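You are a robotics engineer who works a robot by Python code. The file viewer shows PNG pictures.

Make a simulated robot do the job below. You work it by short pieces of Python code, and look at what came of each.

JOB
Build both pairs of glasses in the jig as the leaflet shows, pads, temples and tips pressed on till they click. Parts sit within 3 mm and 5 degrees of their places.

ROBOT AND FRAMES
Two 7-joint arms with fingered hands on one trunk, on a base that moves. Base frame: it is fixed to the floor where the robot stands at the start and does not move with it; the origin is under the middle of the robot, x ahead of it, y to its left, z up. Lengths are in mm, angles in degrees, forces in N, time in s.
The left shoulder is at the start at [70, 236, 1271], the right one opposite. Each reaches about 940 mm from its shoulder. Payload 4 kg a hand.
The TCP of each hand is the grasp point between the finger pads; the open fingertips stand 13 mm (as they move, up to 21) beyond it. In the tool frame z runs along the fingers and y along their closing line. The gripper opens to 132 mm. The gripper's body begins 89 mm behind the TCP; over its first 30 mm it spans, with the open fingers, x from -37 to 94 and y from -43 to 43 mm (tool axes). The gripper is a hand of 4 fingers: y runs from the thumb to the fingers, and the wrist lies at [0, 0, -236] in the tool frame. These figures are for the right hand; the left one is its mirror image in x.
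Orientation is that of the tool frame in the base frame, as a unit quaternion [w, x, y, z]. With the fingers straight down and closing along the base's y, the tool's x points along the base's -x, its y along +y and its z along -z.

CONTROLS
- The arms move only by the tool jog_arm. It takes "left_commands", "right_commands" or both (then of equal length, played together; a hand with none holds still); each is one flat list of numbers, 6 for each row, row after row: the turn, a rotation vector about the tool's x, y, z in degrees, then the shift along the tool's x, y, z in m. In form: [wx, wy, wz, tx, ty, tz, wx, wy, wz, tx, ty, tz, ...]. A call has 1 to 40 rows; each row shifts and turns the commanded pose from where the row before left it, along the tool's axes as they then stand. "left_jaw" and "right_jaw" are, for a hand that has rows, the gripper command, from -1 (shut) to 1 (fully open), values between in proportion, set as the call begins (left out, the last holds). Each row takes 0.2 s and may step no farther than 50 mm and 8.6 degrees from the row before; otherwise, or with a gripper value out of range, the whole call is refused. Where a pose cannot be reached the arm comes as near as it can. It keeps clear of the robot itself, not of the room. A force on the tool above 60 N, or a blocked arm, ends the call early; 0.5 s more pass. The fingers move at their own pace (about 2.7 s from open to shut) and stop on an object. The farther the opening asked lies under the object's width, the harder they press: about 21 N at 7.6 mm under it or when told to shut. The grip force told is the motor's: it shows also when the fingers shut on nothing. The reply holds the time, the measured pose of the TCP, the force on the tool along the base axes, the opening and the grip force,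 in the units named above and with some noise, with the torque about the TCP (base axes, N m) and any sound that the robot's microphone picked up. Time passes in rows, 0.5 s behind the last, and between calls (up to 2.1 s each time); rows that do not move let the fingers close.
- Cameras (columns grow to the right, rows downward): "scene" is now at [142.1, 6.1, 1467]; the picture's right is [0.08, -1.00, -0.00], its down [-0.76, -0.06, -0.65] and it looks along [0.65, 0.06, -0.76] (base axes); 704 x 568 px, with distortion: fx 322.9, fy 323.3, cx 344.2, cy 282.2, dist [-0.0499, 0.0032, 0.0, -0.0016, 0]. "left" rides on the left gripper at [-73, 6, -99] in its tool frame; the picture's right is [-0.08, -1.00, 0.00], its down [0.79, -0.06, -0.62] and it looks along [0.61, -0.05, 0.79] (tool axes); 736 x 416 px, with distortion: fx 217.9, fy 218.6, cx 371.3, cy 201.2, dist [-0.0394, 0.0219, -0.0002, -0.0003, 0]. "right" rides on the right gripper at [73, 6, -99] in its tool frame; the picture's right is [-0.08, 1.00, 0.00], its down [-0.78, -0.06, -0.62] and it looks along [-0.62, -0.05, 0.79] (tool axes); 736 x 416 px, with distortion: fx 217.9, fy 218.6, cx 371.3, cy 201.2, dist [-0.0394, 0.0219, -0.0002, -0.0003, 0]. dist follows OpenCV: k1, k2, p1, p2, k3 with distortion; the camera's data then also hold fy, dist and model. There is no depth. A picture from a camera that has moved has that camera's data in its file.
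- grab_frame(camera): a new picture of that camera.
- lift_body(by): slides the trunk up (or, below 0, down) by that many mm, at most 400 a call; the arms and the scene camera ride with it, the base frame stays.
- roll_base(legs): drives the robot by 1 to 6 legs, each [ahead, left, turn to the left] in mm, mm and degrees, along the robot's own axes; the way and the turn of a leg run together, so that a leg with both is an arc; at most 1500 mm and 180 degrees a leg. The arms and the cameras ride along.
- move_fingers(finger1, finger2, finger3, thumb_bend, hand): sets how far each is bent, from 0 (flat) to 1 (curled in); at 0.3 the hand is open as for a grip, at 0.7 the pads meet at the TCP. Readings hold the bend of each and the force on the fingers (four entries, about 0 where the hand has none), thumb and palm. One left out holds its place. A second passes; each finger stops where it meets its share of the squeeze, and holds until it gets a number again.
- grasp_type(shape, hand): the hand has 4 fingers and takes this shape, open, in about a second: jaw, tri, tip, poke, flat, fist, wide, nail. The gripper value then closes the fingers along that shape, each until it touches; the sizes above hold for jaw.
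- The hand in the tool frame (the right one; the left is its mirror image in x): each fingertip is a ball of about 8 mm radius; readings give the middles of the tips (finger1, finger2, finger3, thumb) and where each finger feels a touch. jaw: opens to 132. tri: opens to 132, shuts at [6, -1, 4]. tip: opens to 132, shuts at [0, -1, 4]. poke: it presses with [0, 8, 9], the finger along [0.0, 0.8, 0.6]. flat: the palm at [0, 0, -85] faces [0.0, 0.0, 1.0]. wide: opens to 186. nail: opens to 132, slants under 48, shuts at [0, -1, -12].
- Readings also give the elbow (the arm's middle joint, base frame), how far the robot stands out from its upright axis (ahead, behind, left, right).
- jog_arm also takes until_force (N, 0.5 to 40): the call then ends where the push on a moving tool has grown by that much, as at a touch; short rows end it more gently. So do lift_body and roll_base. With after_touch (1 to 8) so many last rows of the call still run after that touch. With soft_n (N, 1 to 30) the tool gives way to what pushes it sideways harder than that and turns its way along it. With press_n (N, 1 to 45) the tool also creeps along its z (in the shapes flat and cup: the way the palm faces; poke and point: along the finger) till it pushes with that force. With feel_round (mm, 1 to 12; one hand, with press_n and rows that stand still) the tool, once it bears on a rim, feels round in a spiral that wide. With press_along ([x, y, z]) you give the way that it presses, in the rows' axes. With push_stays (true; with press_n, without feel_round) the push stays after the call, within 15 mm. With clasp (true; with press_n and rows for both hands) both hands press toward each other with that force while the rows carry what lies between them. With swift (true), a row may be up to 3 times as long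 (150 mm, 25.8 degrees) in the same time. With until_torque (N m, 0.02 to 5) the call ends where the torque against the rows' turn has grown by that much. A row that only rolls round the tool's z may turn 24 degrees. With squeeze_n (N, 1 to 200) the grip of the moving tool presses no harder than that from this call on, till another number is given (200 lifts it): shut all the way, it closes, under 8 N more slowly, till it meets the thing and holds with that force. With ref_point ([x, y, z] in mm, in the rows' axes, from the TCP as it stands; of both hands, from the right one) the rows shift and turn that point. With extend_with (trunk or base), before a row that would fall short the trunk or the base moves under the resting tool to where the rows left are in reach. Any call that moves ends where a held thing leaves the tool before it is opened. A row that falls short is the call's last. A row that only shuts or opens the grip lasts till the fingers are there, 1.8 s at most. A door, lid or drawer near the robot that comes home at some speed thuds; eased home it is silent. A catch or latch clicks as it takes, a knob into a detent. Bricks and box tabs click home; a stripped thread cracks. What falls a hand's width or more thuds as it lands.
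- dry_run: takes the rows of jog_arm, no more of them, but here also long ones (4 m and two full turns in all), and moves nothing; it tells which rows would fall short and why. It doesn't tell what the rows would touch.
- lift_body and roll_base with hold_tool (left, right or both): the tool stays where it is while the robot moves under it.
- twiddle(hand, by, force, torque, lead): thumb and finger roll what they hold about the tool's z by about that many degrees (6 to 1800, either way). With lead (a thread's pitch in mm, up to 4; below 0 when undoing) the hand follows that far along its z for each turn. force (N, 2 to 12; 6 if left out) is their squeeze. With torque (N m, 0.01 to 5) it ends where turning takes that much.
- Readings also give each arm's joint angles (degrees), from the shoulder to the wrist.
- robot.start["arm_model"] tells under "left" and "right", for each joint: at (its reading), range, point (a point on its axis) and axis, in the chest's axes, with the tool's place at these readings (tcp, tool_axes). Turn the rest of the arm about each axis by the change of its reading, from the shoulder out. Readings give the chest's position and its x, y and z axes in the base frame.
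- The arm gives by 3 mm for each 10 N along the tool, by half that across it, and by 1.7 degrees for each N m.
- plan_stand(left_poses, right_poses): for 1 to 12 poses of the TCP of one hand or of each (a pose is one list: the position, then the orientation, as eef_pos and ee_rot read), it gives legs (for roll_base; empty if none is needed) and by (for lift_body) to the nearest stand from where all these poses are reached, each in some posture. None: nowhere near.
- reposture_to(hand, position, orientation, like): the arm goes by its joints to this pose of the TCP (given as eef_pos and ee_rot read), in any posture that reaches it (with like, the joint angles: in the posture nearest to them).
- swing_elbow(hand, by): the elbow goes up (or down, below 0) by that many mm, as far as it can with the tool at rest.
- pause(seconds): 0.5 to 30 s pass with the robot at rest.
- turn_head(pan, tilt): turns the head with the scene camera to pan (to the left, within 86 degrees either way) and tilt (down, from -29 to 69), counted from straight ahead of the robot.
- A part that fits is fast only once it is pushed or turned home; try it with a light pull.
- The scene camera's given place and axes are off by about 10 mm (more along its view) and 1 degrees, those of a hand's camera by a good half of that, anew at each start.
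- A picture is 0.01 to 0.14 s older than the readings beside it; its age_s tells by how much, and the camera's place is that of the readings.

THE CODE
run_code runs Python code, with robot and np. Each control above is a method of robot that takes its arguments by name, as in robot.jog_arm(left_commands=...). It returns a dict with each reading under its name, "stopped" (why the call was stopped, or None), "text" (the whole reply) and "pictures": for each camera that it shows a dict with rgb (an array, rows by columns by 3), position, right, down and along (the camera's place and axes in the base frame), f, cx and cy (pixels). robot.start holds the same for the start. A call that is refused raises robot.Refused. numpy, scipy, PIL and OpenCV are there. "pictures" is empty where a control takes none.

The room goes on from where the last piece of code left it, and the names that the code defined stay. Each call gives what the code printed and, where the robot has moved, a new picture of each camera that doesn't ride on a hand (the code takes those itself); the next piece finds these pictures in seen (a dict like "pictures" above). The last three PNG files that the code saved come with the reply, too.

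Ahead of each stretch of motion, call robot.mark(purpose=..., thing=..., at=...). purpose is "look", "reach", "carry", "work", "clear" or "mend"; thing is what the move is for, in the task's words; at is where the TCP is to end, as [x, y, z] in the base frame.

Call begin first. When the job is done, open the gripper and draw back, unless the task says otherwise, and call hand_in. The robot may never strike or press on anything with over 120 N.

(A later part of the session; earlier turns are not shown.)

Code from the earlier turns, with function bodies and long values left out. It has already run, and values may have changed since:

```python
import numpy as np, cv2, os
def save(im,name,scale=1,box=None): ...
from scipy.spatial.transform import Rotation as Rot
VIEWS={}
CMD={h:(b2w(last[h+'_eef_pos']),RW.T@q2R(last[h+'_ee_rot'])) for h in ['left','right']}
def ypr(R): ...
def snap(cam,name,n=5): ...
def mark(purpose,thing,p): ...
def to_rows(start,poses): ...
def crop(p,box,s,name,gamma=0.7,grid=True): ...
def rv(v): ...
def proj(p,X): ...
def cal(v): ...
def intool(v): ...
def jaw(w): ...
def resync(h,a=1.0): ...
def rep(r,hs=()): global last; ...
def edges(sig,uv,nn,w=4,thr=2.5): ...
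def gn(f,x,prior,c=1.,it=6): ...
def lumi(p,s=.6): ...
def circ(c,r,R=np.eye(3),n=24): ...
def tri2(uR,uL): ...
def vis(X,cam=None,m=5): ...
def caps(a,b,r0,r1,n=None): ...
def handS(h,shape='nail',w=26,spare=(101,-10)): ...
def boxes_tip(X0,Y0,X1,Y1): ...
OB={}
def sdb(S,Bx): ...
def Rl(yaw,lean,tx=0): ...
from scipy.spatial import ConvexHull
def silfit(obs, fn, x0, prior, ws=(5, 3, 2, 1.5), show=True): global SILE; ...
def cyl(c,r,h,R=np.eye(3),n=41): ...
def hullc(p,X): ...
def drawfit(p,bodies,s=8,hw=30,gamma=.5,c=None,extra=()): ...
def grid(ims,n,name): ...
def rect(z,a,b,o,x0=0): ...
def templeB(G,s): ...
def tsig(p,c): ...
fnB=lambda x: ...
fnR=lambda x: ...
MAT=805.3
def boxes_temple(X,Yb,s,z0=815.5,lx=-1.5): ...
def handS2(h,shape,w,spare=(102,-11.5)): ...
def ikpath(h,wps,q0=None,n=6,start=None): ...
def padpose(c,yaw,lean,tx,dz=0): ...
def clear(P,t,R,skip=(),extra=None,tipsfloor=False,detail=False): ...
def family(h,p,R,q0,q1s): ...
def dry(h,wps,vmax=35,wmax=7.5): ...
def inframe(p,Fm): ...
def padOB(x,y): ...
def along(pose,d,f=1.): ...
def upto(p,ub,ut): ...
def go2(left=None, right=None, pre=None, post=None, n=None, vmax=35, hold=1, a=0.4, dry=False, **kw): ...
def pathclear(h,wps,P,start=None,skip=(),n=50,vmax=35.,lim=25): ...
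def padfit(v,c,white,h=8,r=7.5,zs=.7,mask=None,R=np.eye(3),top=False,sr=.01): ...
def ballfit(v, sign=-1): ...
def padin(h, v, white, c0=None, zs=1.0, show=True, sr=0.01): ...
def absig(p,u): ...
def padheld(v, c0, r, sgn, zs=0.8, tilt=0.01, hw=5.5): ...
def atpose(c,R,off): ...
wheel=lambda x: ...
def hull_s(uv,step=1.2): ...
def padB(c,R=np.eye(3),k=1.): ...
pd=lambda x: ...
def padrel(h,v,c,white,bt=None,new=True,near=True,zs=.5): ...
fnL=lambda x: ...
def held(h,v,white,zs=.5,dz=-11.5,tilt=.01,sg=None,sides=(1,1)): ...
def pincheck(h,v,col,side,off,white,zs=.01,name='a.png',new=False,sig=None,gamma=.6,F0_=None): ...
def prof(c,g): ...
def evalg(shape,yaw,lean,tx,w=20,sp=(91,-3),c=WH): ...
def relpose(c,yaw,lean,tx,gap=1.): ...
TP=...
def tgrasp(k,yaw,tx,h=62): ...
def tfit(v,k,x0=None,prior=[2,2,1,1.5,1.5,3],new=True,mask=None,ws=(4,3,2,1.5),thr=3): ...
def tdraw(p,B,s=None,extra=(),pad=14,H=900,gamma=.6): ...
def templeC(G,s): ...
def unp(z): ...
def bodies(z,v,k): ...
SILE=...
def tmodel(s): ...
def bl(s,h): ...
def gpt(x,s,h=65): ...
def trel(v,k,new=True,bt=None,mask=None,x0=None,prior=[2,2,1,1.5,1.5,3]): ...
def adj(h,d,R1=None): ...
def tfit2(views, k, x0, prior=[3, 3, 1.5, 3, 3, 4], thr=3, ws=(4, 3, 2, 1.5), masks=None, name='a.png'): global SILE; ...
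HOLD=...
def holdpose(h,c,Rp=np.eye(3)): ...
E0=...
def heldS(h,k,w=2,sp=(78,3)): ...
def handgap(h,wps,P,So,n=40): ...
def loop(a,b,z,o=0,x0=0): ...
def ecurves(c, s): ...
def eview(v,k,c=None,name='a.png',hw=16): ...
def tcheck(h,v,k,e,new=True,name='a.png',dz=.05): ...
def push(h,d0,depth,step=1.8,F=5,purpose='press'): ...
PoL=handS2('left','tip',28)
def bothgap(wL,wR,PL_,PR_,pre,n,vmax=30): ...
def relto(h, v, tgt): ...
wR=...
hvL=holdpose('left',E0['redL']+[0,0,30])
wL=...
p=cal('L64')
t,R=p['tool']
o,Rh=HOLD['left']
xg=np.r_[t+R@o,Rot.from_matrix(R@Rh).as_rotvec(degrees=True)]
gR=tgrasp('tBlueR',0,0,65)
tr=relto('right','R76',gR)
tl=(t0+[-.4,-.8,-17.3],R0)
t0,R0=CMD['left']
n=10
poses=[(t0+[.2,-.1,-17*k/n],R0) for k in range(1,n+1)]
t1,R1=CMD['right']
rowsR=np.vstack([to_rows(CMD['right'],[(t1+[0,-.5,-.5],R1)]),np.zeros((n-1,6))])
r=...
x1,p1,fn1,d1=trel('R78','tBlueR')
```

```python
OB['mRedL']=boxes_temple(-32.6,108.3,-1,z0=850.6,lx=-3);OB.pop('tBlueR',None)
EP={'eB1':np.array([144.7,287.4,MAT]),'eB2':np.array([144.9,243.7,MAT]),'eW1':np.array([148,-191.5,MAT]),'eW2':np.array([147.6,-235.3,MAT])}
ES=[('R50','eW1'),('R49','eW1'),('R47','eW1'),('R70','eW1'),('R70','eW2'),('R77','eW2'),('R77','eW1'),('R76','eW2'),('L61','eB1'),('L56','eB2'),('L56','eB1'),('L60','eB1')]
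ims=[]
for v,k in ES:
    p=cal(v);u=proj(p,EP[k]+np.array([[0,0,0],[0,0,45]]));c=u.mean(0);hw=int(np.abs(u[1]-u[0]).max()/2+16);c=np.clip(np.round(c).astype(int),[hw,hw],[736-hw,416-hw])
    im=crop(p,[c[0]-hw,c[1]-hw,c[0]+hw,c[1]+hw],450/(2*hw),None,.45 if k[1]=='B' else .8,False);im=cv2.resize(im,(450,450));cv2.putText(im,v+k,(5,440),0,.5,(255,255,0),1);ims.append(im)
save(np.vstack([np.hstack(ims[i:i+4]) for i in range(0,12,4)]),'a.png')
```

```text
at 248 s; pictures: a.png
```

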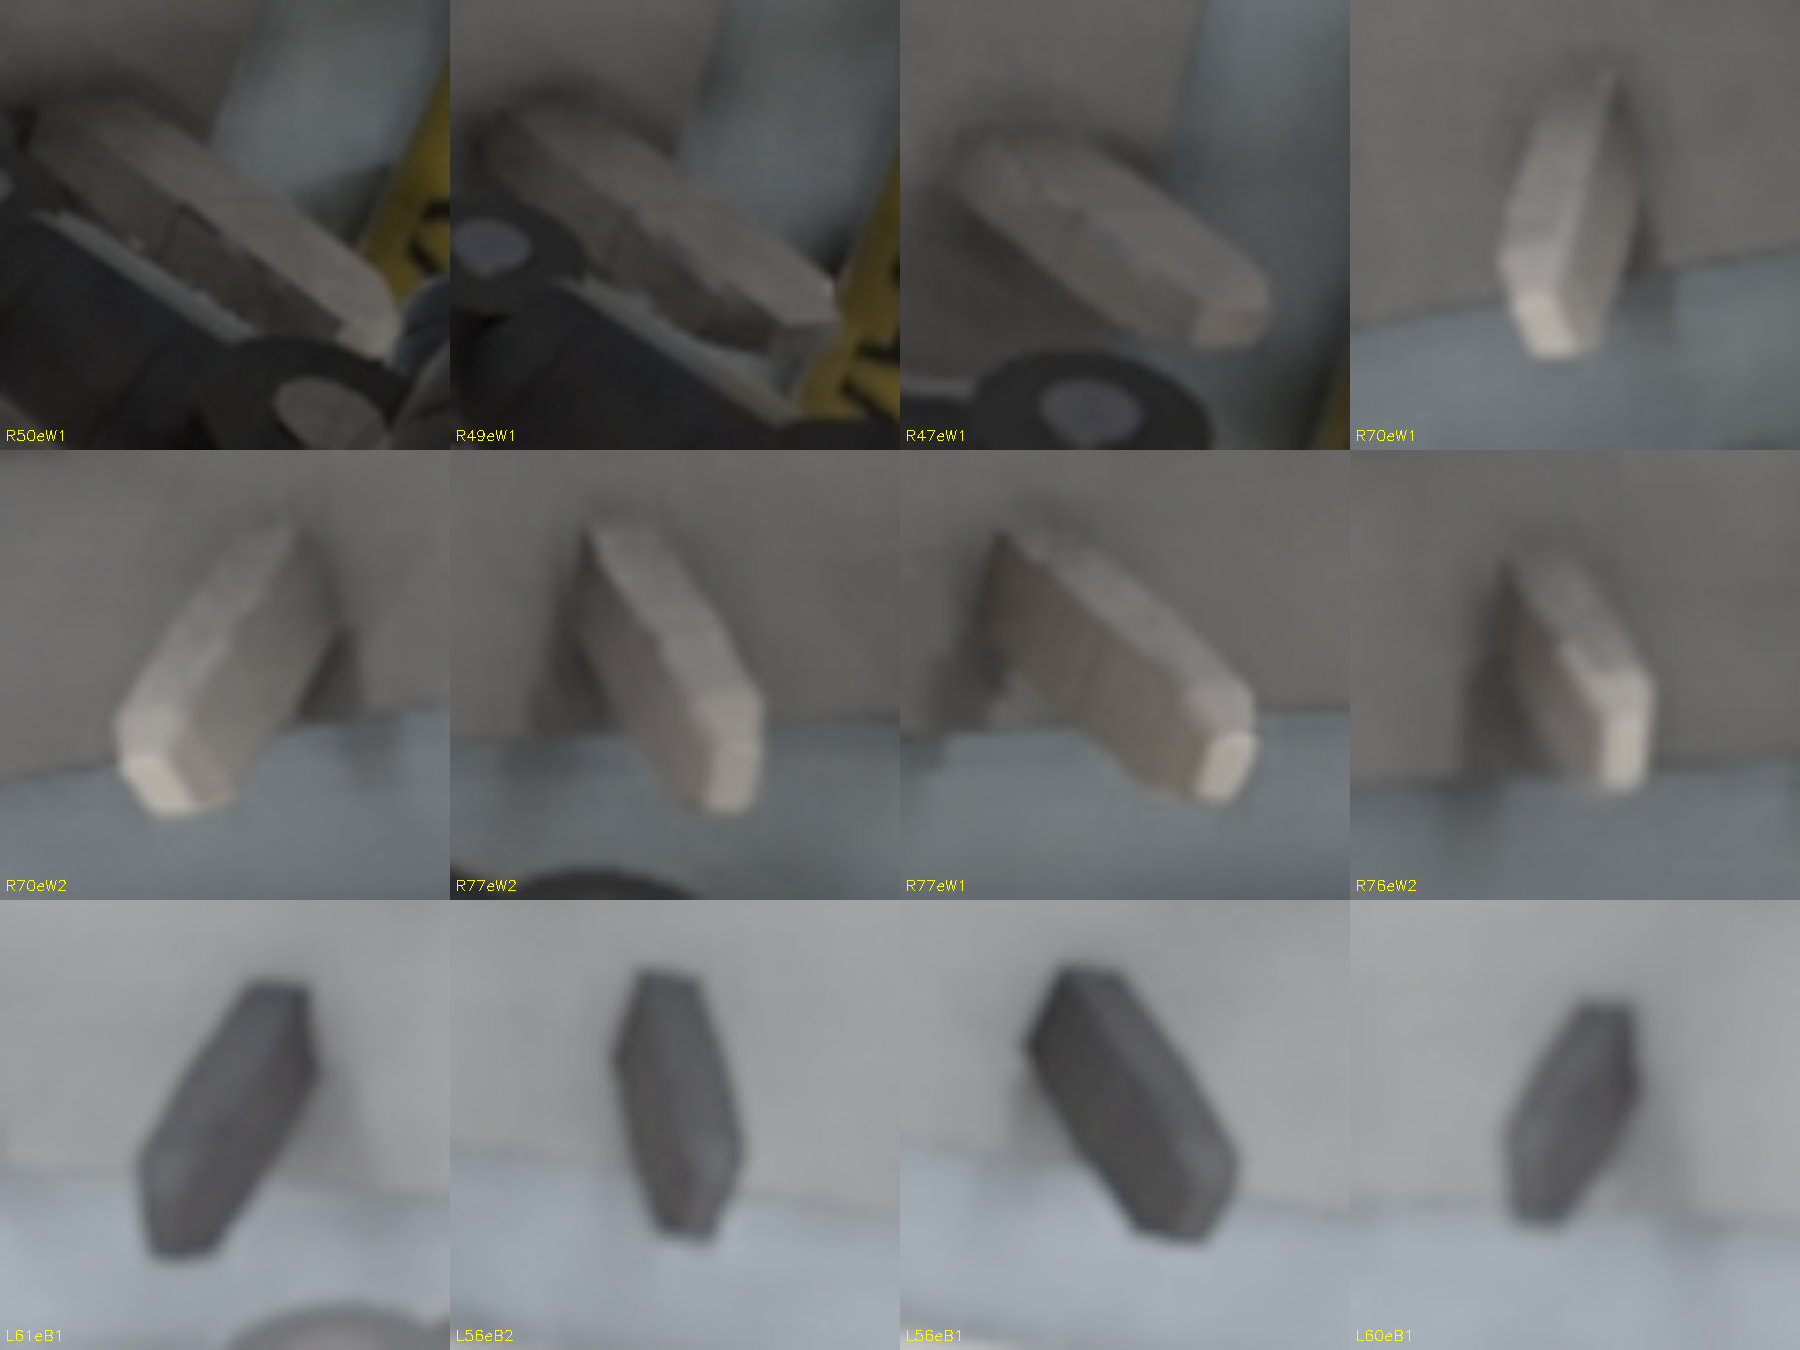

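```python
def earB(G):
    a0,b0,z1,a1,b1,x1,z2,a2,b2,x2,z3,a3,b3,x3=G
    return [np.vstack([rect(0,a0,b0,0),rect(z1,a1,b1,0,x1)]),np.vstack([rect(z1,a1,b1,0,x1),rect(z2,a2,b2,0,x2),rect(z3,a3,b3,0,x3)])]
GE0=np.array([5.8,3.3,24,6,3.3,0,39,6,3.3,0,44.5,3.6,2.2,0]);pE=np.array([1,.7,1.5,1,.7,1,2,1,.7,2,2,1,.7,2.5])
c=[]
for k in EP:
    L=[]
    for v,p0 in VIEWS.items():
        if p0['cam']=='scene': continue
        p=cal(v);pts=EP[k]+np.array([[0,0,0],[0,0,45]]);d=(pts-p['position'])@p['along']
        if d.min()<20: continue
        u=proj(p,pts)
        if (u[:,0]>10).all() and (u[:,0]<726).all() and (u[:,1]>8).all() and (u[:,1]<400).all(): L.append((round(d.mean()),v,np.round(p['position']-EP[k]).astype(int).tolist()))
    print(k,sorted(L)[:22])
```

```text
eB1 [(53, 'L35', [-37, 16, 74]), (53, 'L36', [-38, 16, 73]), (53, 'L37', [-38, 16, 73]), (53, 'L38', [-38, 16, 74]), (67, 'L34', [-41, 20, 92]), (70, 'L39', [-39, 19, 101]), (70, 'L40', [-39, 18, 102]), (96, 'L29', [-47, 52, 105]), (96, 'L30', [-47, 52, 105]), (97, 'L28', [-46, 53, 106]), (98, 'L27', [-47, 52, 107]), (107, 'L14', [-93, 52, 117]), (109, 'L26', [-42, 50, 123]), (110, 'L13', [-93, 50, 122]), (110, 'L14b', [-93, 51, 122]), (113, 'L46', [11, 73, 116]), (114, 'L45', [11, 73, 117]), (120, 'L48', [-76, 96, 132]), (129, 'L12', [-87, 50, 147]), (139, 'L3', [-195, 50, 146]), (141, 'L15', [-113, 34, 174]), (153, 'L44', [10, 72, 160])]
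eB2 [(86, 'L36', [-38, 60, 73]), (86, 'L37', [-38, 60, 73]), (86, 'L38', [-39, 59, 74]), (87, 'L35', [-37, 60, 74]), (101, 'L34', [-41, 64, 92]), (104, 'L39', [-39, 62, 101]), (104, 'L40', [-40, 61, 102]), (123, 'L29', [-47, 96, 105]), (123, 'L30', [-47, 96, 105]), (124, 'L27', [-47, 95, 107]), (124, 'L28', [-46, 96, 106]), (128, 'L46', [11, 117, 116]), (129, 'L45', [11, 116, 117]), (134, 'L14', [-93, 96, 117]), (135, 'L48', [-76, 140, 132]), (136, 'L13', [-94, 94, 122]), (136, 'L14b', [-94, 94, 122]), (136, 'L26', [-42, 94, 123]), (142, 'L4', [-197, 95, 115]), (142, 'L5', [-198, 94, 116]), (156, 'L12', [-87, 94, 147]), (166, 'L3', [-196, 94, 146])]
eW1 [(113, 'R52', [-87, 52, 105]), (114, 'R51', [-87, 51, 107]), (115, 'R50', [-87, 53, 107]), (118, 'R23', [-47, -94, 101]), (118, 'R24', [-47, -95, 101]), (120, 'R22', [-47, -95, 103]), (121, 'R21', [-48, -93, 105]), (124, 'R49', [-85, 52, 119]), (125, 'R53', [-87, 51, 120]), (131, 'R14', [-91, -98, 113]), (133, 'R13', [-92, -97, 115]), (133, 'R14b', [-90, -98, 116]), (140, 'R12', [-88, -95, 127]), (151, 'R20', [-55, -97, 136]), (152, 'R47', [-86, 51, 151]), (152, 'R48', [-86, 51, 151]), (156, 'R10', [-96, -96, 140]), (161, 'R3', [-193, -95, 141]), (161, 'R55', [-227, -46, 42]), (161, 'R56', [-227, -46, 41]), (164, 'R54', [-226, -47, 59]), (166, 'R39', [-133, 11, 200])]
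eW2 [(91, 'R23', [-47, -50, 101]), (92, 'R24', [-47, -51, 101]), (94, 'R22', [-46, -51, 103]), (95, 'R21', [-48, -50, 105]), (102, 'R37', [-20, -35, 143]), (105, 'R14', [-91, -54, 113]), (106, 'R13', [-91, -53, 115]), (107, 'R14b', [-89, -54, 116]), (113, 'R12', [-88, -51, 127]), (124, 'R20', [-55, -53, 136]), (129, 'R10', [-96, -52, 140]), (133, 'R52', [-86, 96, 105]), (134, 'R51', [-87, 95, 107]), (135, 'R50', [-87, 97, 107]), (144, 'R49', [-84, 95, 119]), (145, 'R53', [-87, 95, 120]), (161, 'R68', [-85, 97, 175]), (161, 'R69', [-84, 97, 175]), (162, 'R67', [-86, 100, 171]), (169, 'R78', [-84, -55, 175]), (170, 'R77', [-83, -55, 177]), (172, 'R47', [-86, 95, 151])]
at 248 s; pictures: none, as the robot has not moved
```

```python
def multifit(sets,shape,G0,pG,P0,sig,ws=(5,3,2,1.5),thr=2.,pp=[1.5,1.5,.3,.1,.1,4],mask=None):
    ks=sorted(set(k for v,k in sets));vn=sorted(set(v for v,k in sets));nG=len(G0);PV={v:cal(v) for v in vn};SG={(v,k):sig(PV[v],k) for v,k in sets}
    prior=np.r_[pG,np.tile(pp,len(ks)),np.tile([.8,.8,.8],len(vn))]
    def bod(z,v,k):
        i=nG+6*ks.index(k);x=np.r_[P0[k][:3],0,0,0]+z[i:i+6];j=nG+6*len(ks)+3*vn.index(v);Rt=rv(x[3:])
        return [x[:3]+b@Rt.T+z[j:j+3] for b in shape(G0+z[:nG])]
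    z=np.zeros(len(prior))
    for w in ws:
        E=[]
        for v,k in sets:
            p=PV[v];B=bod(z,v,k);UV=[proj(p,X) for X in B]
            for bi,(X,uv) in enumerate(zip(B,UV)):
                I,J,U,Nn=hull_s(uv,1.5);q=uv[I]*(1-U)+uv[J]*U;e,ok=edges(SG[v,k],q,Nn,w,thr)
                for bj,uv2 in enumerate(UV):
                    if bj!=bi: eq=ConvexHull(uv2).equations;ok&=((q+Nn*1.0)@eq[:,:2].T+eq[:,2]).max(1)>0
                E.append((v,k,bi,I[ok],J[ok],U[ok],Nn[ok],e[ok]))
        def f(z):
            o=[];cache={}
            for v,k,bi,I,J,U,Nn,e in E:
                if not len(I): continue
                if (v,k) not in cache: cache[v,k]=bod(z,v,k)
                X=cache[v,k][bi];o.append(((proj(PV[v],X[I]*(1-U)+X[J]*U)-e)*Nn).sum(1))
            return np.concatenate(o)
        z,r0,sd=gn(f,z,prior,c=w/4,it=3)
    print('medres',np.median(np.abs(r0)).round(2),len(r0));global SILE;ims=[]
    for v,k in sets:
        SILE=[(PV[v],0,0,0,0,0,e[7]) for e in E if e[0]==v and e[1]==k];im=tdraw(PV[v],bod(z,v,k),pad=8,H=450,gamma=.5)
        o=np.zeros((450,450,3),np.uint8);s=min(450/im.shape[0],450/im.shape[1]);im=cv2.resize(im,None,fx=s,fy=s,interpolation=cv2.INTER_AREA);o[:im.shape[0],:im.shape[1]]=im[:450,:450];ims.append(o)
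    while len(ims)%4: ims.append(np.zeros_like(ims[0]))
    save(np.vstack([np.hstack(ims[i:i+4]) for i in range(0,len(ims),4)]),'a.png')
    return G0+z[:nG],{k:np.r_[P0[k][:3],0,0,0]+z[nG+6*i:nG+6*i+6] for i,k in enumerate(ks)}
sets=[('L36','eB1'),('L39','eB1'),('L29','eB1'),('L14','eB1'),('L46','eB1'),('L56','eB1'),('L61','eB1'),('L56','eB2'),('L61','eB2'),('L53','eB2'),('L39','eB2'),('R70','eB2')]
GE,ep=multifit(sets,earB,GE0,pE,EP,lambda p,k:-lumi(p))
with np.printoptions(precision=2): print(GE,ep)
```

```text
medres 0.13 1266
[ 5.78  3.56 23.54  5.91  3.52  0.06 39.68  5.24  3.06  0.01 44.29  3.07  1.96  0.44] {'eB1': array([144.22, 287.44, 805.49,   0.03,  -0.  ,   1.13]), 'eB2': array([144.72, 243.49, 805.15,  -0.01,   0.  ,   0.15])}
at 248 s; pictures: a.png
```

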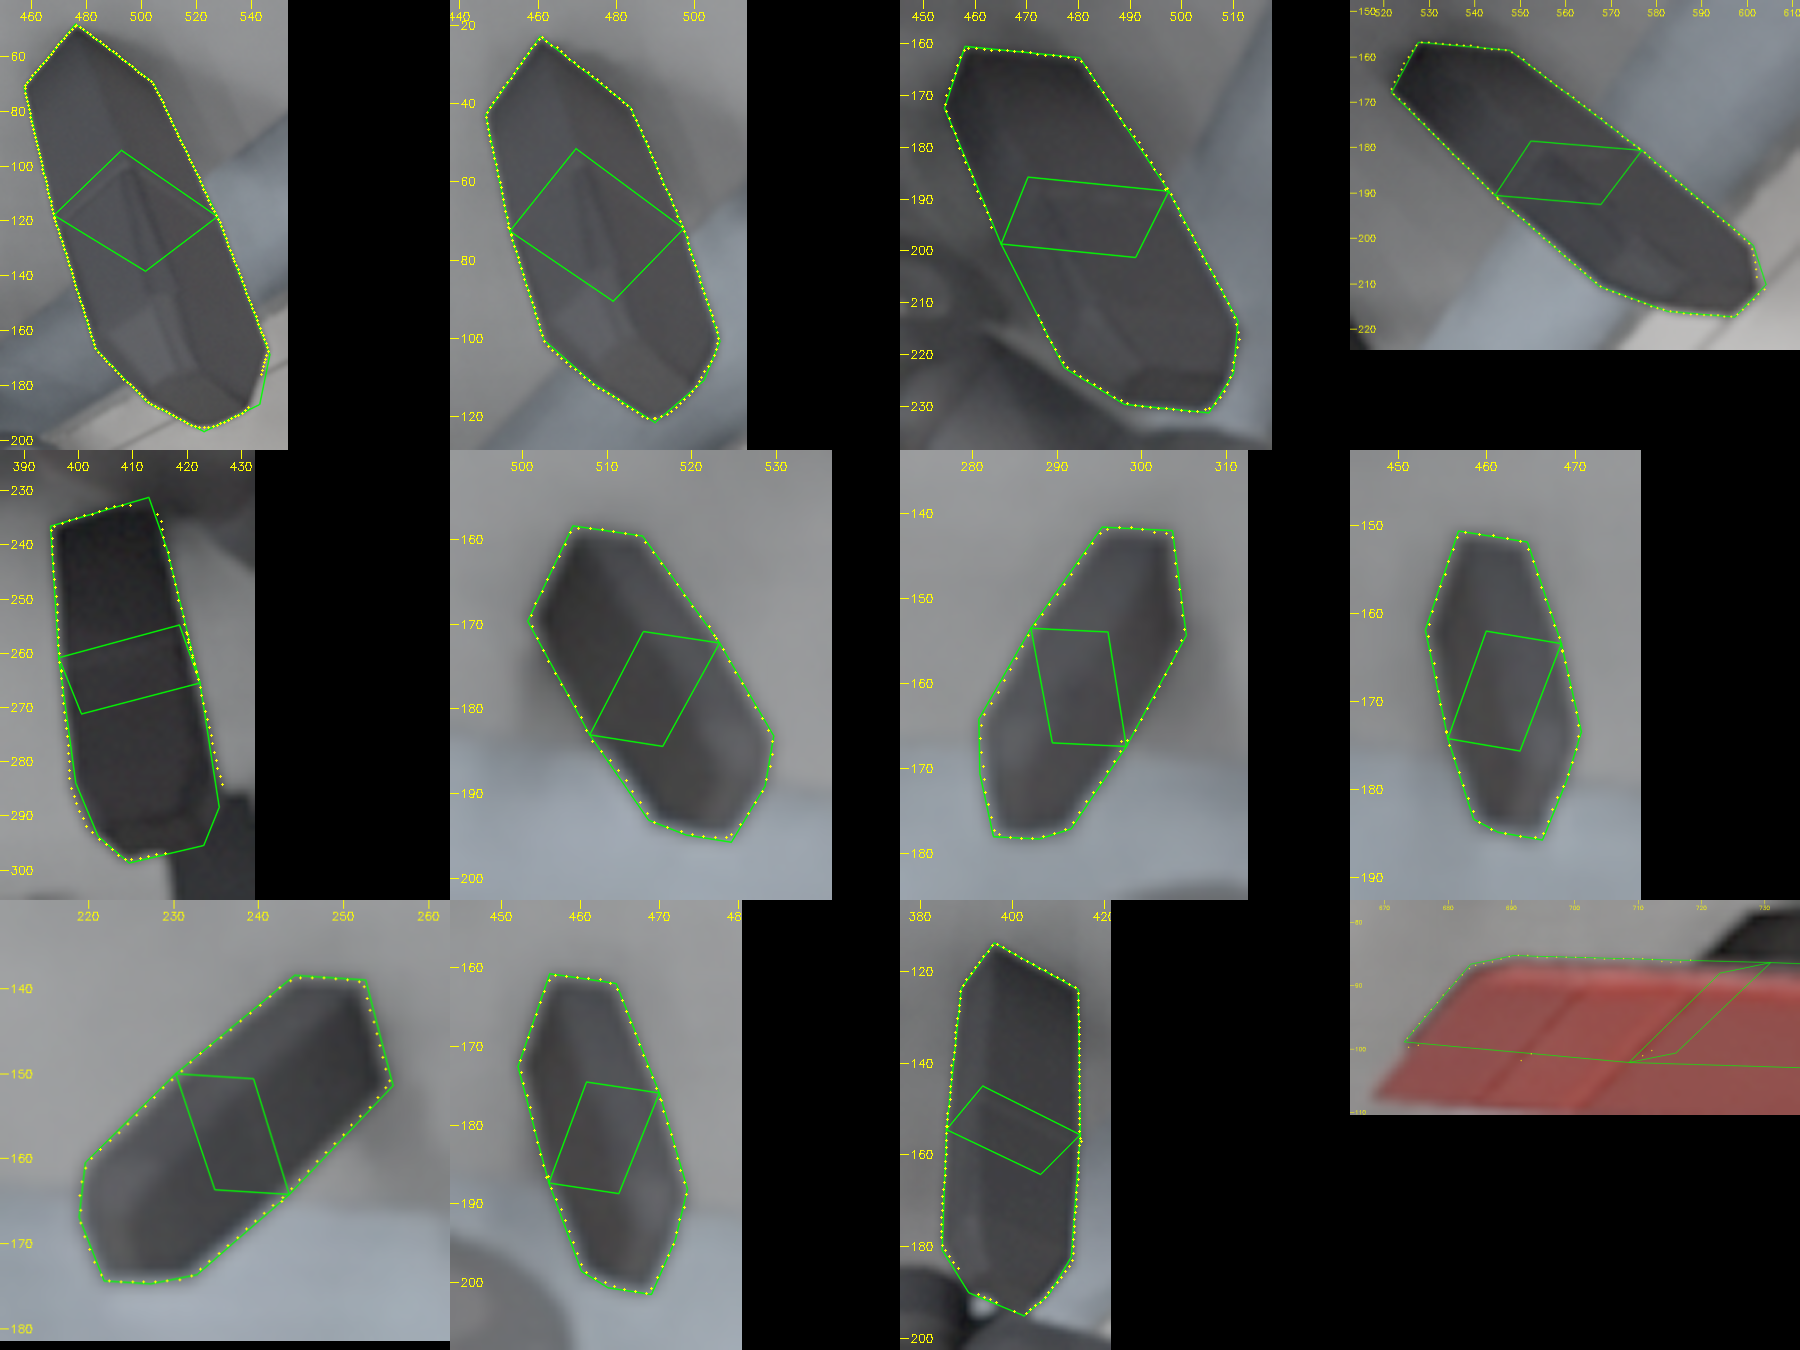

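```python
GE=np.array([5.8,3.55,23.5,5.9,3.5,0,39.7,5.25,3.05,0,44.3,3.1,1.95,0])
for k in ep: EP[k]=np.r_[ep[k][:2],MAT]
def boxes_ear(c): return [[c[0]-5.9,c[0]+5.9,c[1]-3.55,c[1]+3.55,c[2]-5,c[2]+30],[c[0]-5.5,c[0]+5.5,c[1]-3.2,c[1]+3.2,c[2]+30,c[2]+40],[c[0]-4,c[0]+4,c[1]-2.4,c[1]+2.4,c[2]+40,c[2]+44.5]]
for k in EP: OB[k]=boxes_ear(EP[k])
OB['pegs']=[[x_-8,x_+8,y_-4,y_+4,800,825] for x_,y_ in [(137,-126),(138.3,-302),(135,177.3),(134,353)]]
M_E=np.array([0,0.,3.9])
def egrasp(k,yaw,tx=-4,h=31): R_=Rl(yaw,0,tx);return EP[k]+[0,0,h]-R_@M_E,R_
for hh in [27,30,33]:
  for tx in [-4,-2]:
    g=egrasp('eB2',180,tx,hh);print(hh,tx,clear(handS2('left','tip',19),*g,skip=['eB2'],detail=True)[:3],clear(handS2('left','tip',6,(78,4)),*g,skip=['eB2'],detail=True)[:3])
tR_,RR_=cal('R78')['tool'];HOLD['right']=(np.array([-2.1,-2.2,68.7]),RR_.T@rv([-.5,.2,1.]))
E0['blueR']=np.array([85.1,-57.6,850.8])
hvR=holdpose('right',E0['blueR']+[0,0,30]);print(hvR[0],ypr(hvR[1]))
resync('right',.5)
t0,R0=CMD['right']
wR=[(t0+[0,0,12],R0),(t0+[0,0,42],R0),(np.array([122,-262,958.]),hvR[1]),(np.array([88,-90,963.]),hvR[1]),hvR]
PRh=heldS('right','tBlueR');pathclear('right',wR,PRh,n=100,lim=35,skip=['pegs']);ikpath('right',wR+[holdpose('right',E0['blueR'])])
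gL=egrasp('eB2',180,-3,31);hL=(gL[0]+[0,0,36],gL[1])
t0,R0=CMD['left']
wL=[(t0+[-1.5,-2,45],R0),(t0+[-2,-3,76],R0),(np.array([-8,195,995.]),Rl(180,0,-1)),(np.array([75,252,960.]),gL[1]),(hL[0]+[-8,2,25],gL[1]),hL]
pathclear('left',wL,handS2('left','tip',22),n=100,lim=35);ikpath('left',wL+[gL])
bothgap(wL,wR,PoL,PRh,{'left':3},{'right':22})
go2(left=wL,right=wR,pre={'left':3},n={'right':22},vmax=30,dry=True)
```

```text
27 -4 [(-1.9, 'eB1', 'thumb'), (22.4, 'trayR', 'tipF'), (25.5, 'blue', 'spare')] [(2.0, 'eB1', 'thumb'), (7.4, 'pegs', 'spare'), (22.6, 'trayR', 'tipF')]
27 -2 [(-0.4, 'eB1', 'thumb'), (22.2, 'trayR', 'tipF'), (24.8, 'blue', 'spare')] [(3.5, 'eB1', 'thumb'), (5.4, 'pegs', 'spare'), (21.3, 'mat', 'spare')]
30 -4 [(0.4, 'eB1', 'thumb'), (23.7, 'trayR', 'tipF'), (25.9, 'blue', 'spare')] [(4.4, 'eB1', 'thumb'), (9.9, 'pegs', 'spare'), (23.8, 'trayR', 'tipF')]
30 -2 [(1.9, 'eB1', 'thumb'), (23.4, 'trayR', 'tipF'), (24.9, 'blue', 'spare')] [(5.9, 'eB1', 'thumb'), (7.7, 'pegs', 'spare'), (23.7, 'trayR', 'tipF')]
33 -4 [(2.7, 'eB1', 'thumb'), (25.2, 'trayR', 'tipF'), (26.5, 'blue', 'spare')] [(6.8, 'eB1', 'thumb'), (12.5, 'pegs', 'spare'), (25.3, 'trayR', 'tipF')]
33 -2 [(4.0, 'eB1', 'thumb'), (24.9, 'trayR', 'tipF'), (25.3, 'blue', 'spare')] [(8.1, 'eB1', 'thumb'), (10.2, 'pegs', 'spare'), (25.1, 'trayR', 'tipF')]
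[ 83.2 -55.7 949.5] [-1.1 -0.3  0.1]
right clear: {'mat': (5.7, 'part', 0), 'eW2': (27.3, 'spare', 0), 'trayB': (33.2, 'part', 0), 'blue': (16.2, 'part', 99)}
[ 137. -299.  897.] [-0.1  0.2  0.3] q [  98.   37. -116.   80.  -71.   10.   44.] err 0.0 margin 13
[ 137. -299.  927.] [-0.1  0.2  0.3] q [ 103.   37. -118.   82.  -71.   13.   45.] err 0.0 margin 13
[ 122. -262.  958.] [-1.1 -0.3  0.1] q [ 108.   35. -119.   89.  -71.   15.   53.] err 0.0 margin 13
[ 88. -90. 963.] [-1.1 -0.3  0.1] q [ 109.   16. -117.   92.  -68.   17.   76.] err 0.0 margin 16
[ 83. -56. 950.] [-1.1 -0.3  0.1] q [ 107.   12. -116.   90.  -67.   17.   79.] err 0.0 margin 17
[ 83. -56. 920.] [-1.1 -0.3  0.1] q [ 102.   11. -115.   88.  -67.   13.   78.] err 0.0 margin 17
left clear: {'mRedL': (6.9, 'tipF', 6), 'mBlueL': (33.3, 'spare', 83), 'eB1': (20.8, 'tipT', 99), 'eB2': (19.2, 'tipF', 99)}
[-34. 103. 962.] [179.6   1.1   0.1] q [ 113.   27. -117.  122.  -68.    9.   91.] err 0.0 margin 16
[-34. 102. 993.] [179.6   1.1   0.1] q [ 118.   28. -116.  123.  -67.   14.   92.] err 0.0 margin 17
[ -8. 195. 995.] [180.  -1.   0.] q [ 118.   44. -119.  121.  -71.   13.   75.] err 0.0 margin 13
[ 75. 252. 960.] [180.  -3.   0.] q [ 109.   45. -118.  101.  -72.   12.   54.] err 0.0 margin 12
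[137. 246. 901.] [180.  -3.   0.] q [  98.   37. -114.   82.  -69.   11.   45.] err 0.0 margin 15
[145. 244. 876.] [180.  -3.   0.] q [  94.   35. -113.   77.  -69.   10.   43.] err 0.0 margin 15
[145. 244. 840.] [180.  -3.   0.] q [  88.   35. -110.   74.  -68.    6.   40.] err 0.0 margin 16
gaps [243, 241, 240, 239, 230, 217, 206, 210, 224, 234, 234, 232, 228, 218, 200, 184, 169, 158, 148, 133, 122, 116]
rows {'left': 19, 'right': 22} every row is in reach
at 248 s; pictures: scene
```

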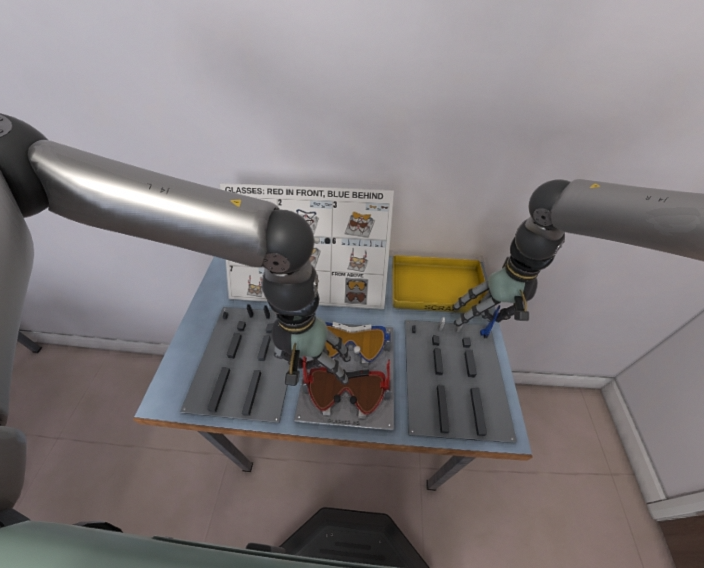

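```python
p=intool('L61');P_=handS2('left','tip',26.6)
def sph(p,c,r):
    e=c-p['position'];e/=np.linalg.norm(e);a=np.cross(e,[0,1,0]);a/=np.linalg.norm(a);return circ(c,r,np.c_[a,np.cross(e,a),e],33)
cur=[sph(p,s[:3],s[3]) for s in np.vstack([P_['tipT'][::2],P_['thumb'][:9:2],P_['tipF'][::2],P_['finger'][:9:2]])]
box=np.array([250,160,520,330]);im=crop(p,box,5,None,.55)
for c in cur:
    uv=(proj(p,c)-box[:2]+.5)*5-.5;cv2.polylines(im,[np.round(uv*8).astype(np.int32)],False,(0,255,0),1,cv2.LINE_AA,3)
save(im,'a.png')
# side views of the hands from the scene camera / other hand
s=snap('scene','S42');crop(s,[440,230,560,350],8,'b.png',.7)
```

```text
at 248 s; pictures: a.png, b.png
```

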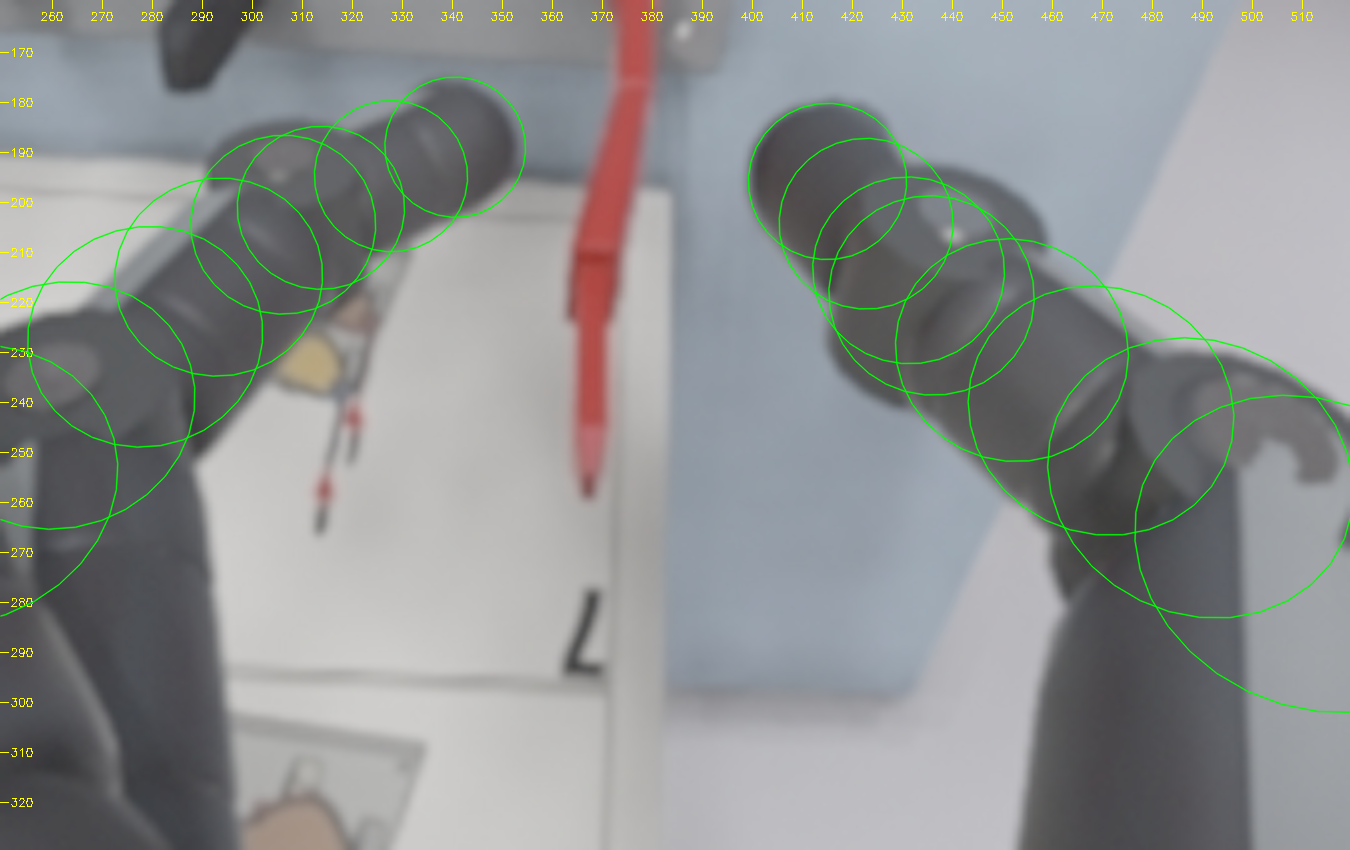

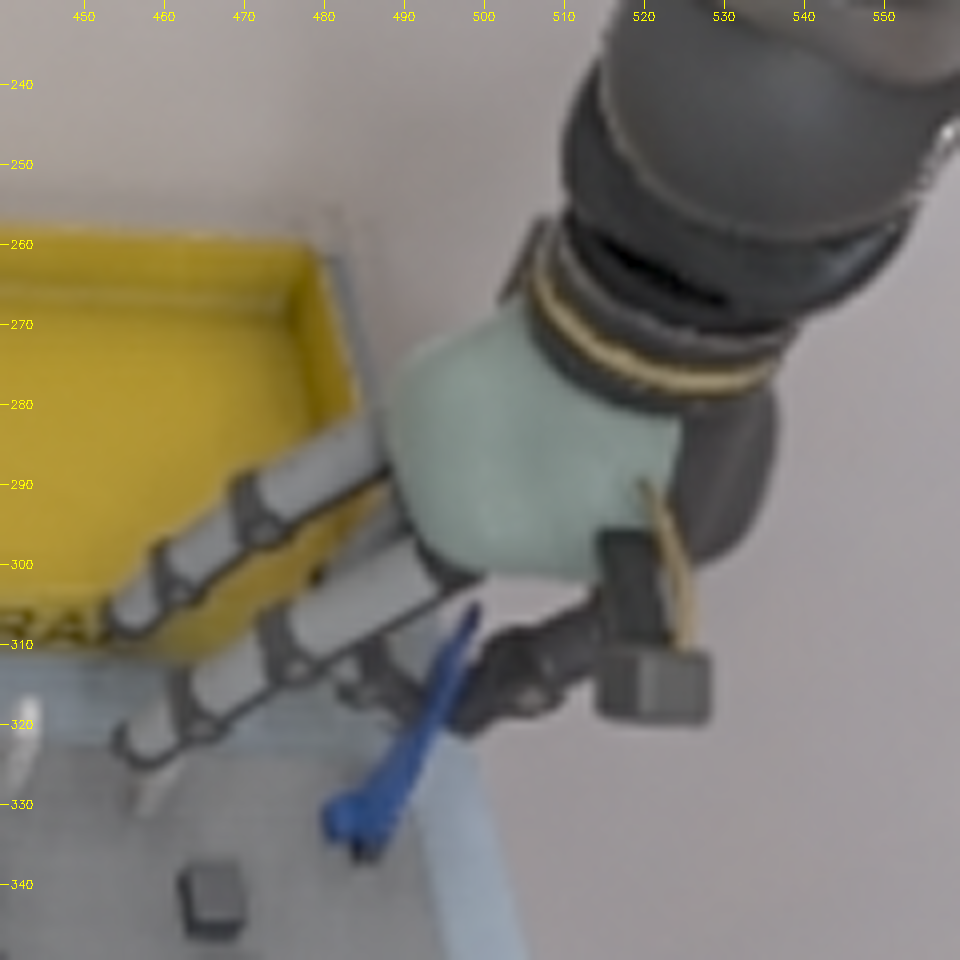

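```python
def onx(p,uv,x0):
    from scipy.optimize import least_squares
    r_=least_squares(lambda a:proj(p,np.array([x0,a[0],a[1]]))[0]-uv,[0,-10]);return r_.x
for v,pts in [('L61',[(440.5,202.5),(503,245),(307,193),(260,234)]),('L56',[(413,201.5),(326,192)])]:
    p=intool(v)
    for x0 in [-10,-12.5]: print(v,x0,[onx(p,np.array(q),x0).round(1).tolist() for q in pts])
save(np.hstack([crop(intool('L61'),[395,170,530,290],6,None,.55),crop(intool('L56'),[370,170,505,290],6,None,.55)]),'a.png')
```

```text
L61 -10 [[-31.6, -15.0], [-51.5, -41.6], [35.3, -14.3], [46.8, -42.8]]
L61 -12.5 [[-30.0, -18.4], [-49.2, -43.9], [34.2, -17.7], [45.3, -45.1]]
L56 -10 [[-17.4, -15.7], [26.2, -12.4]]
L56 -12.5 [[-16.4, -19.0], [25.6, -15.9]]
at 248 s; pictures: a.png
```

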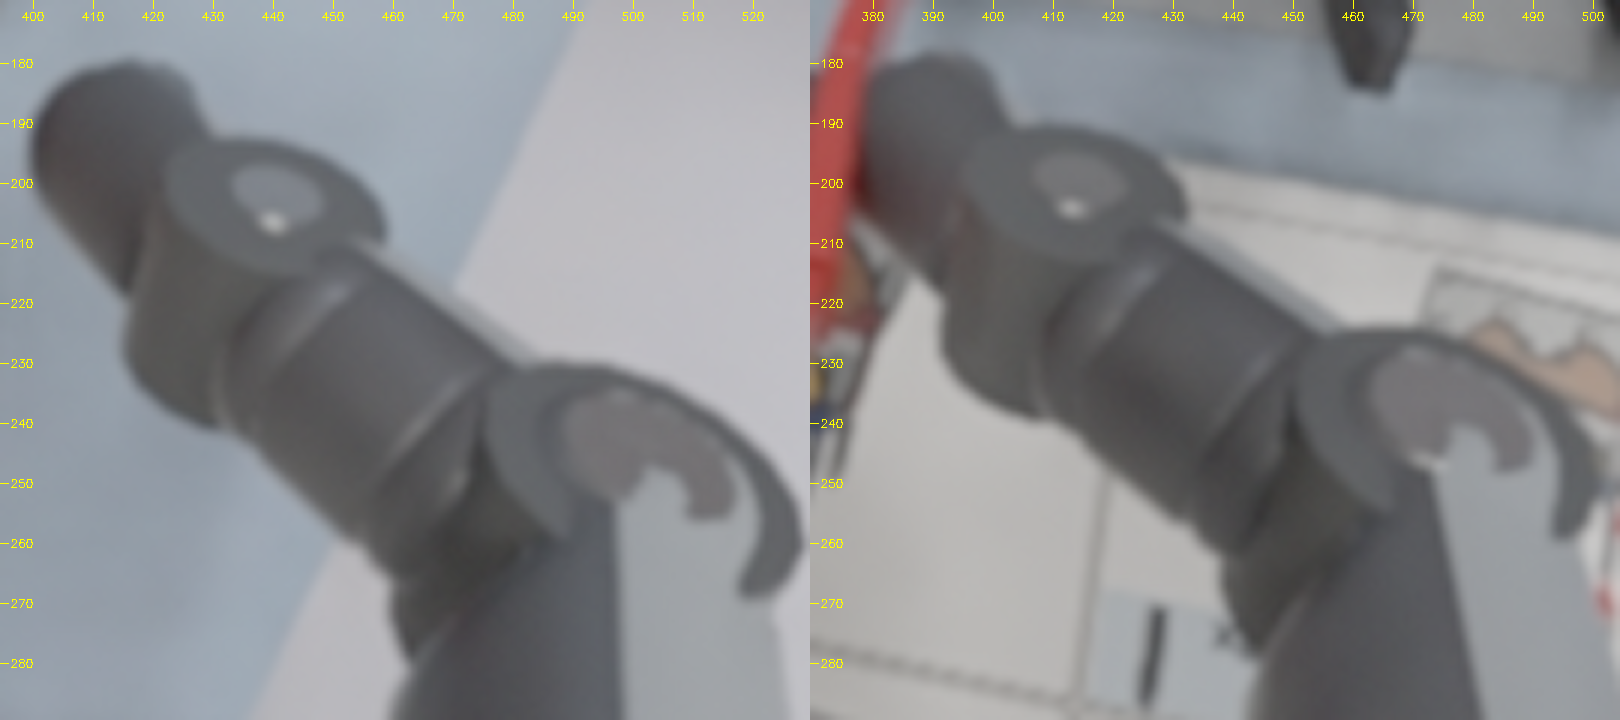

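```python
gL=egrasp('eB2',180,-2.5,32.5);hL=(gL[0]+[0,0,35],gL[1])
t0,R0=CMD['left']
wL=[(t0+[-1.5,-3,45],R0),(t0+[-2,-4,76],R0),(np.array([-8,195,995.]),Rl(180,0,-1)),(np.array([75,252,960.]),gL[1]),(hL[0]+[-8,2,25],gL[1]),hL]
mark('carry','blue right temple to the blue frame (left hand on to a black ear tip)',hvR[0])
r=go2(left=wL,right=wR,pre={'left':3},n={'right':22,'left':19},vmax=30,hold=1,left_jaw=jaw(24))
snap('right','R79',8);p=cal('R79');t,R=p['tool'];o,Rh=HOLD['right'];xg=np.r_[t+R@o,Rot.from_matrix(R@Rh).as_rotvec(degrees=True)]
x,ten=tcheck('right','R79','tBlueR','blueR',new=False)
save(np.hstack([crop(VIEWS[v],[335,125,415,275],6,None,.7) for v in ['R78','R79']]),'c.png')
EB=earB(GE)
def emodel(x): return [x[:3]+b@rv(x[3:6]).T for b in EB]
def efit(v,k,x0=None,new=True,prior=[3,3,.4,.05,.05,3],mask=None,sig=None,thr=1.5,ws=(4,3,2,1.5)):
    h='left' if v[0]=='L' else 'right'
    if new: snap(h,v,8)
    p=cal(v);s=sig(p) if sig else lumi(p)*(-1 if k[1]=='B' else 1)
    x=silfit([(p,s,thr,mask)],emodel,np.r_[EP[k],0,0,0] if x0 is None else x0,prior,ws=ws);t,R=p['tool']
    m=(t+R@M_E-x[:3])@rv(x[3:]);print('pinch in tip frame',m,'| base in tool',R.T@(x[:3]-t));return x,p,m
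xe,pe,m=efit('L67','eB2');save(tdraw(pe,emodel(xe),pad=35,H=700,gamma=.5),'b.png')
```

```text
rows {'left': 22, 'right': 22} every row is in reach
t 253.5 stopped None
  err [ 0.9 -0.8 -1.7] [-359.9    0.2    0. ]
  left [145.6 242.8 875. ] [-179.9   -2.3    0. ] F [ 1.5  0.3 -0.1] w 25.0 g 0.1 ff [0.1, 0.1, 0.0, 0.0, 0.1, 0.0] q [ 101.   33. -125.   81.  -60.   15.   49.]
    tips [  0.5  20.5   4.5   0.2 -21.7   4. ] W [146.2 222.2 871.4 145.8 264.4 870.2] spare [102.5 -12.2 101.3 -11.7]
  err [-0.5  0.4 -0.2] [ 0.1 -0.   0.1]
  right [ 82.7 -55.3 949.3] [-1.  -0.3  0.2] F [0.3 0.6 0.3] w 0.2 g 14.5 ff [0.0, 13.2, 0.0, 0.1, 13.2, 0.1] q [ 106.   12. -114.   91.  -68.   15.   79.]
    tips [-0.9  7.1  4.5 -0.2 -9.4  2.9] W [ 83.8 -48.2 944.9  82.8 -64.7 946.4] spare [80.1  2.1 78.2  4.5]
[107.46  25.33 822.5 ] [0.16 0.1  0.36] medres 0.14 [87] sd [0.17 0.27 0.5  0.32 0.38 0.18]
[ 84.43 -56.57 880.6    0.48   0.21   0.75] medres 0.24 [20, 57, 86, 67, 1, 0] sd [1.02 0.14 0.05 0.1  0.67 0.68]
tenon [ 85.93 -58.08 851.11] | rigid - tenon [-1.37  0.96 29.5 ] | fit - tenon [-1.5   1.52 29.5 ] rot [0.48 0.21 0.75] frame yaw 0.36
[145.14 243.44 805.34  -0.     0.    -0.07] medres 0.15 [51, 49] sd [0.31 0.1  0.39 0.05 0.05 1.07]
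pinch in tip frame [ 0.5 -0.8 65.8] | base in tool [-0.5 -3.4 69.6]
at 253 s; pictures: scene, a.png, c.png, b.png
```

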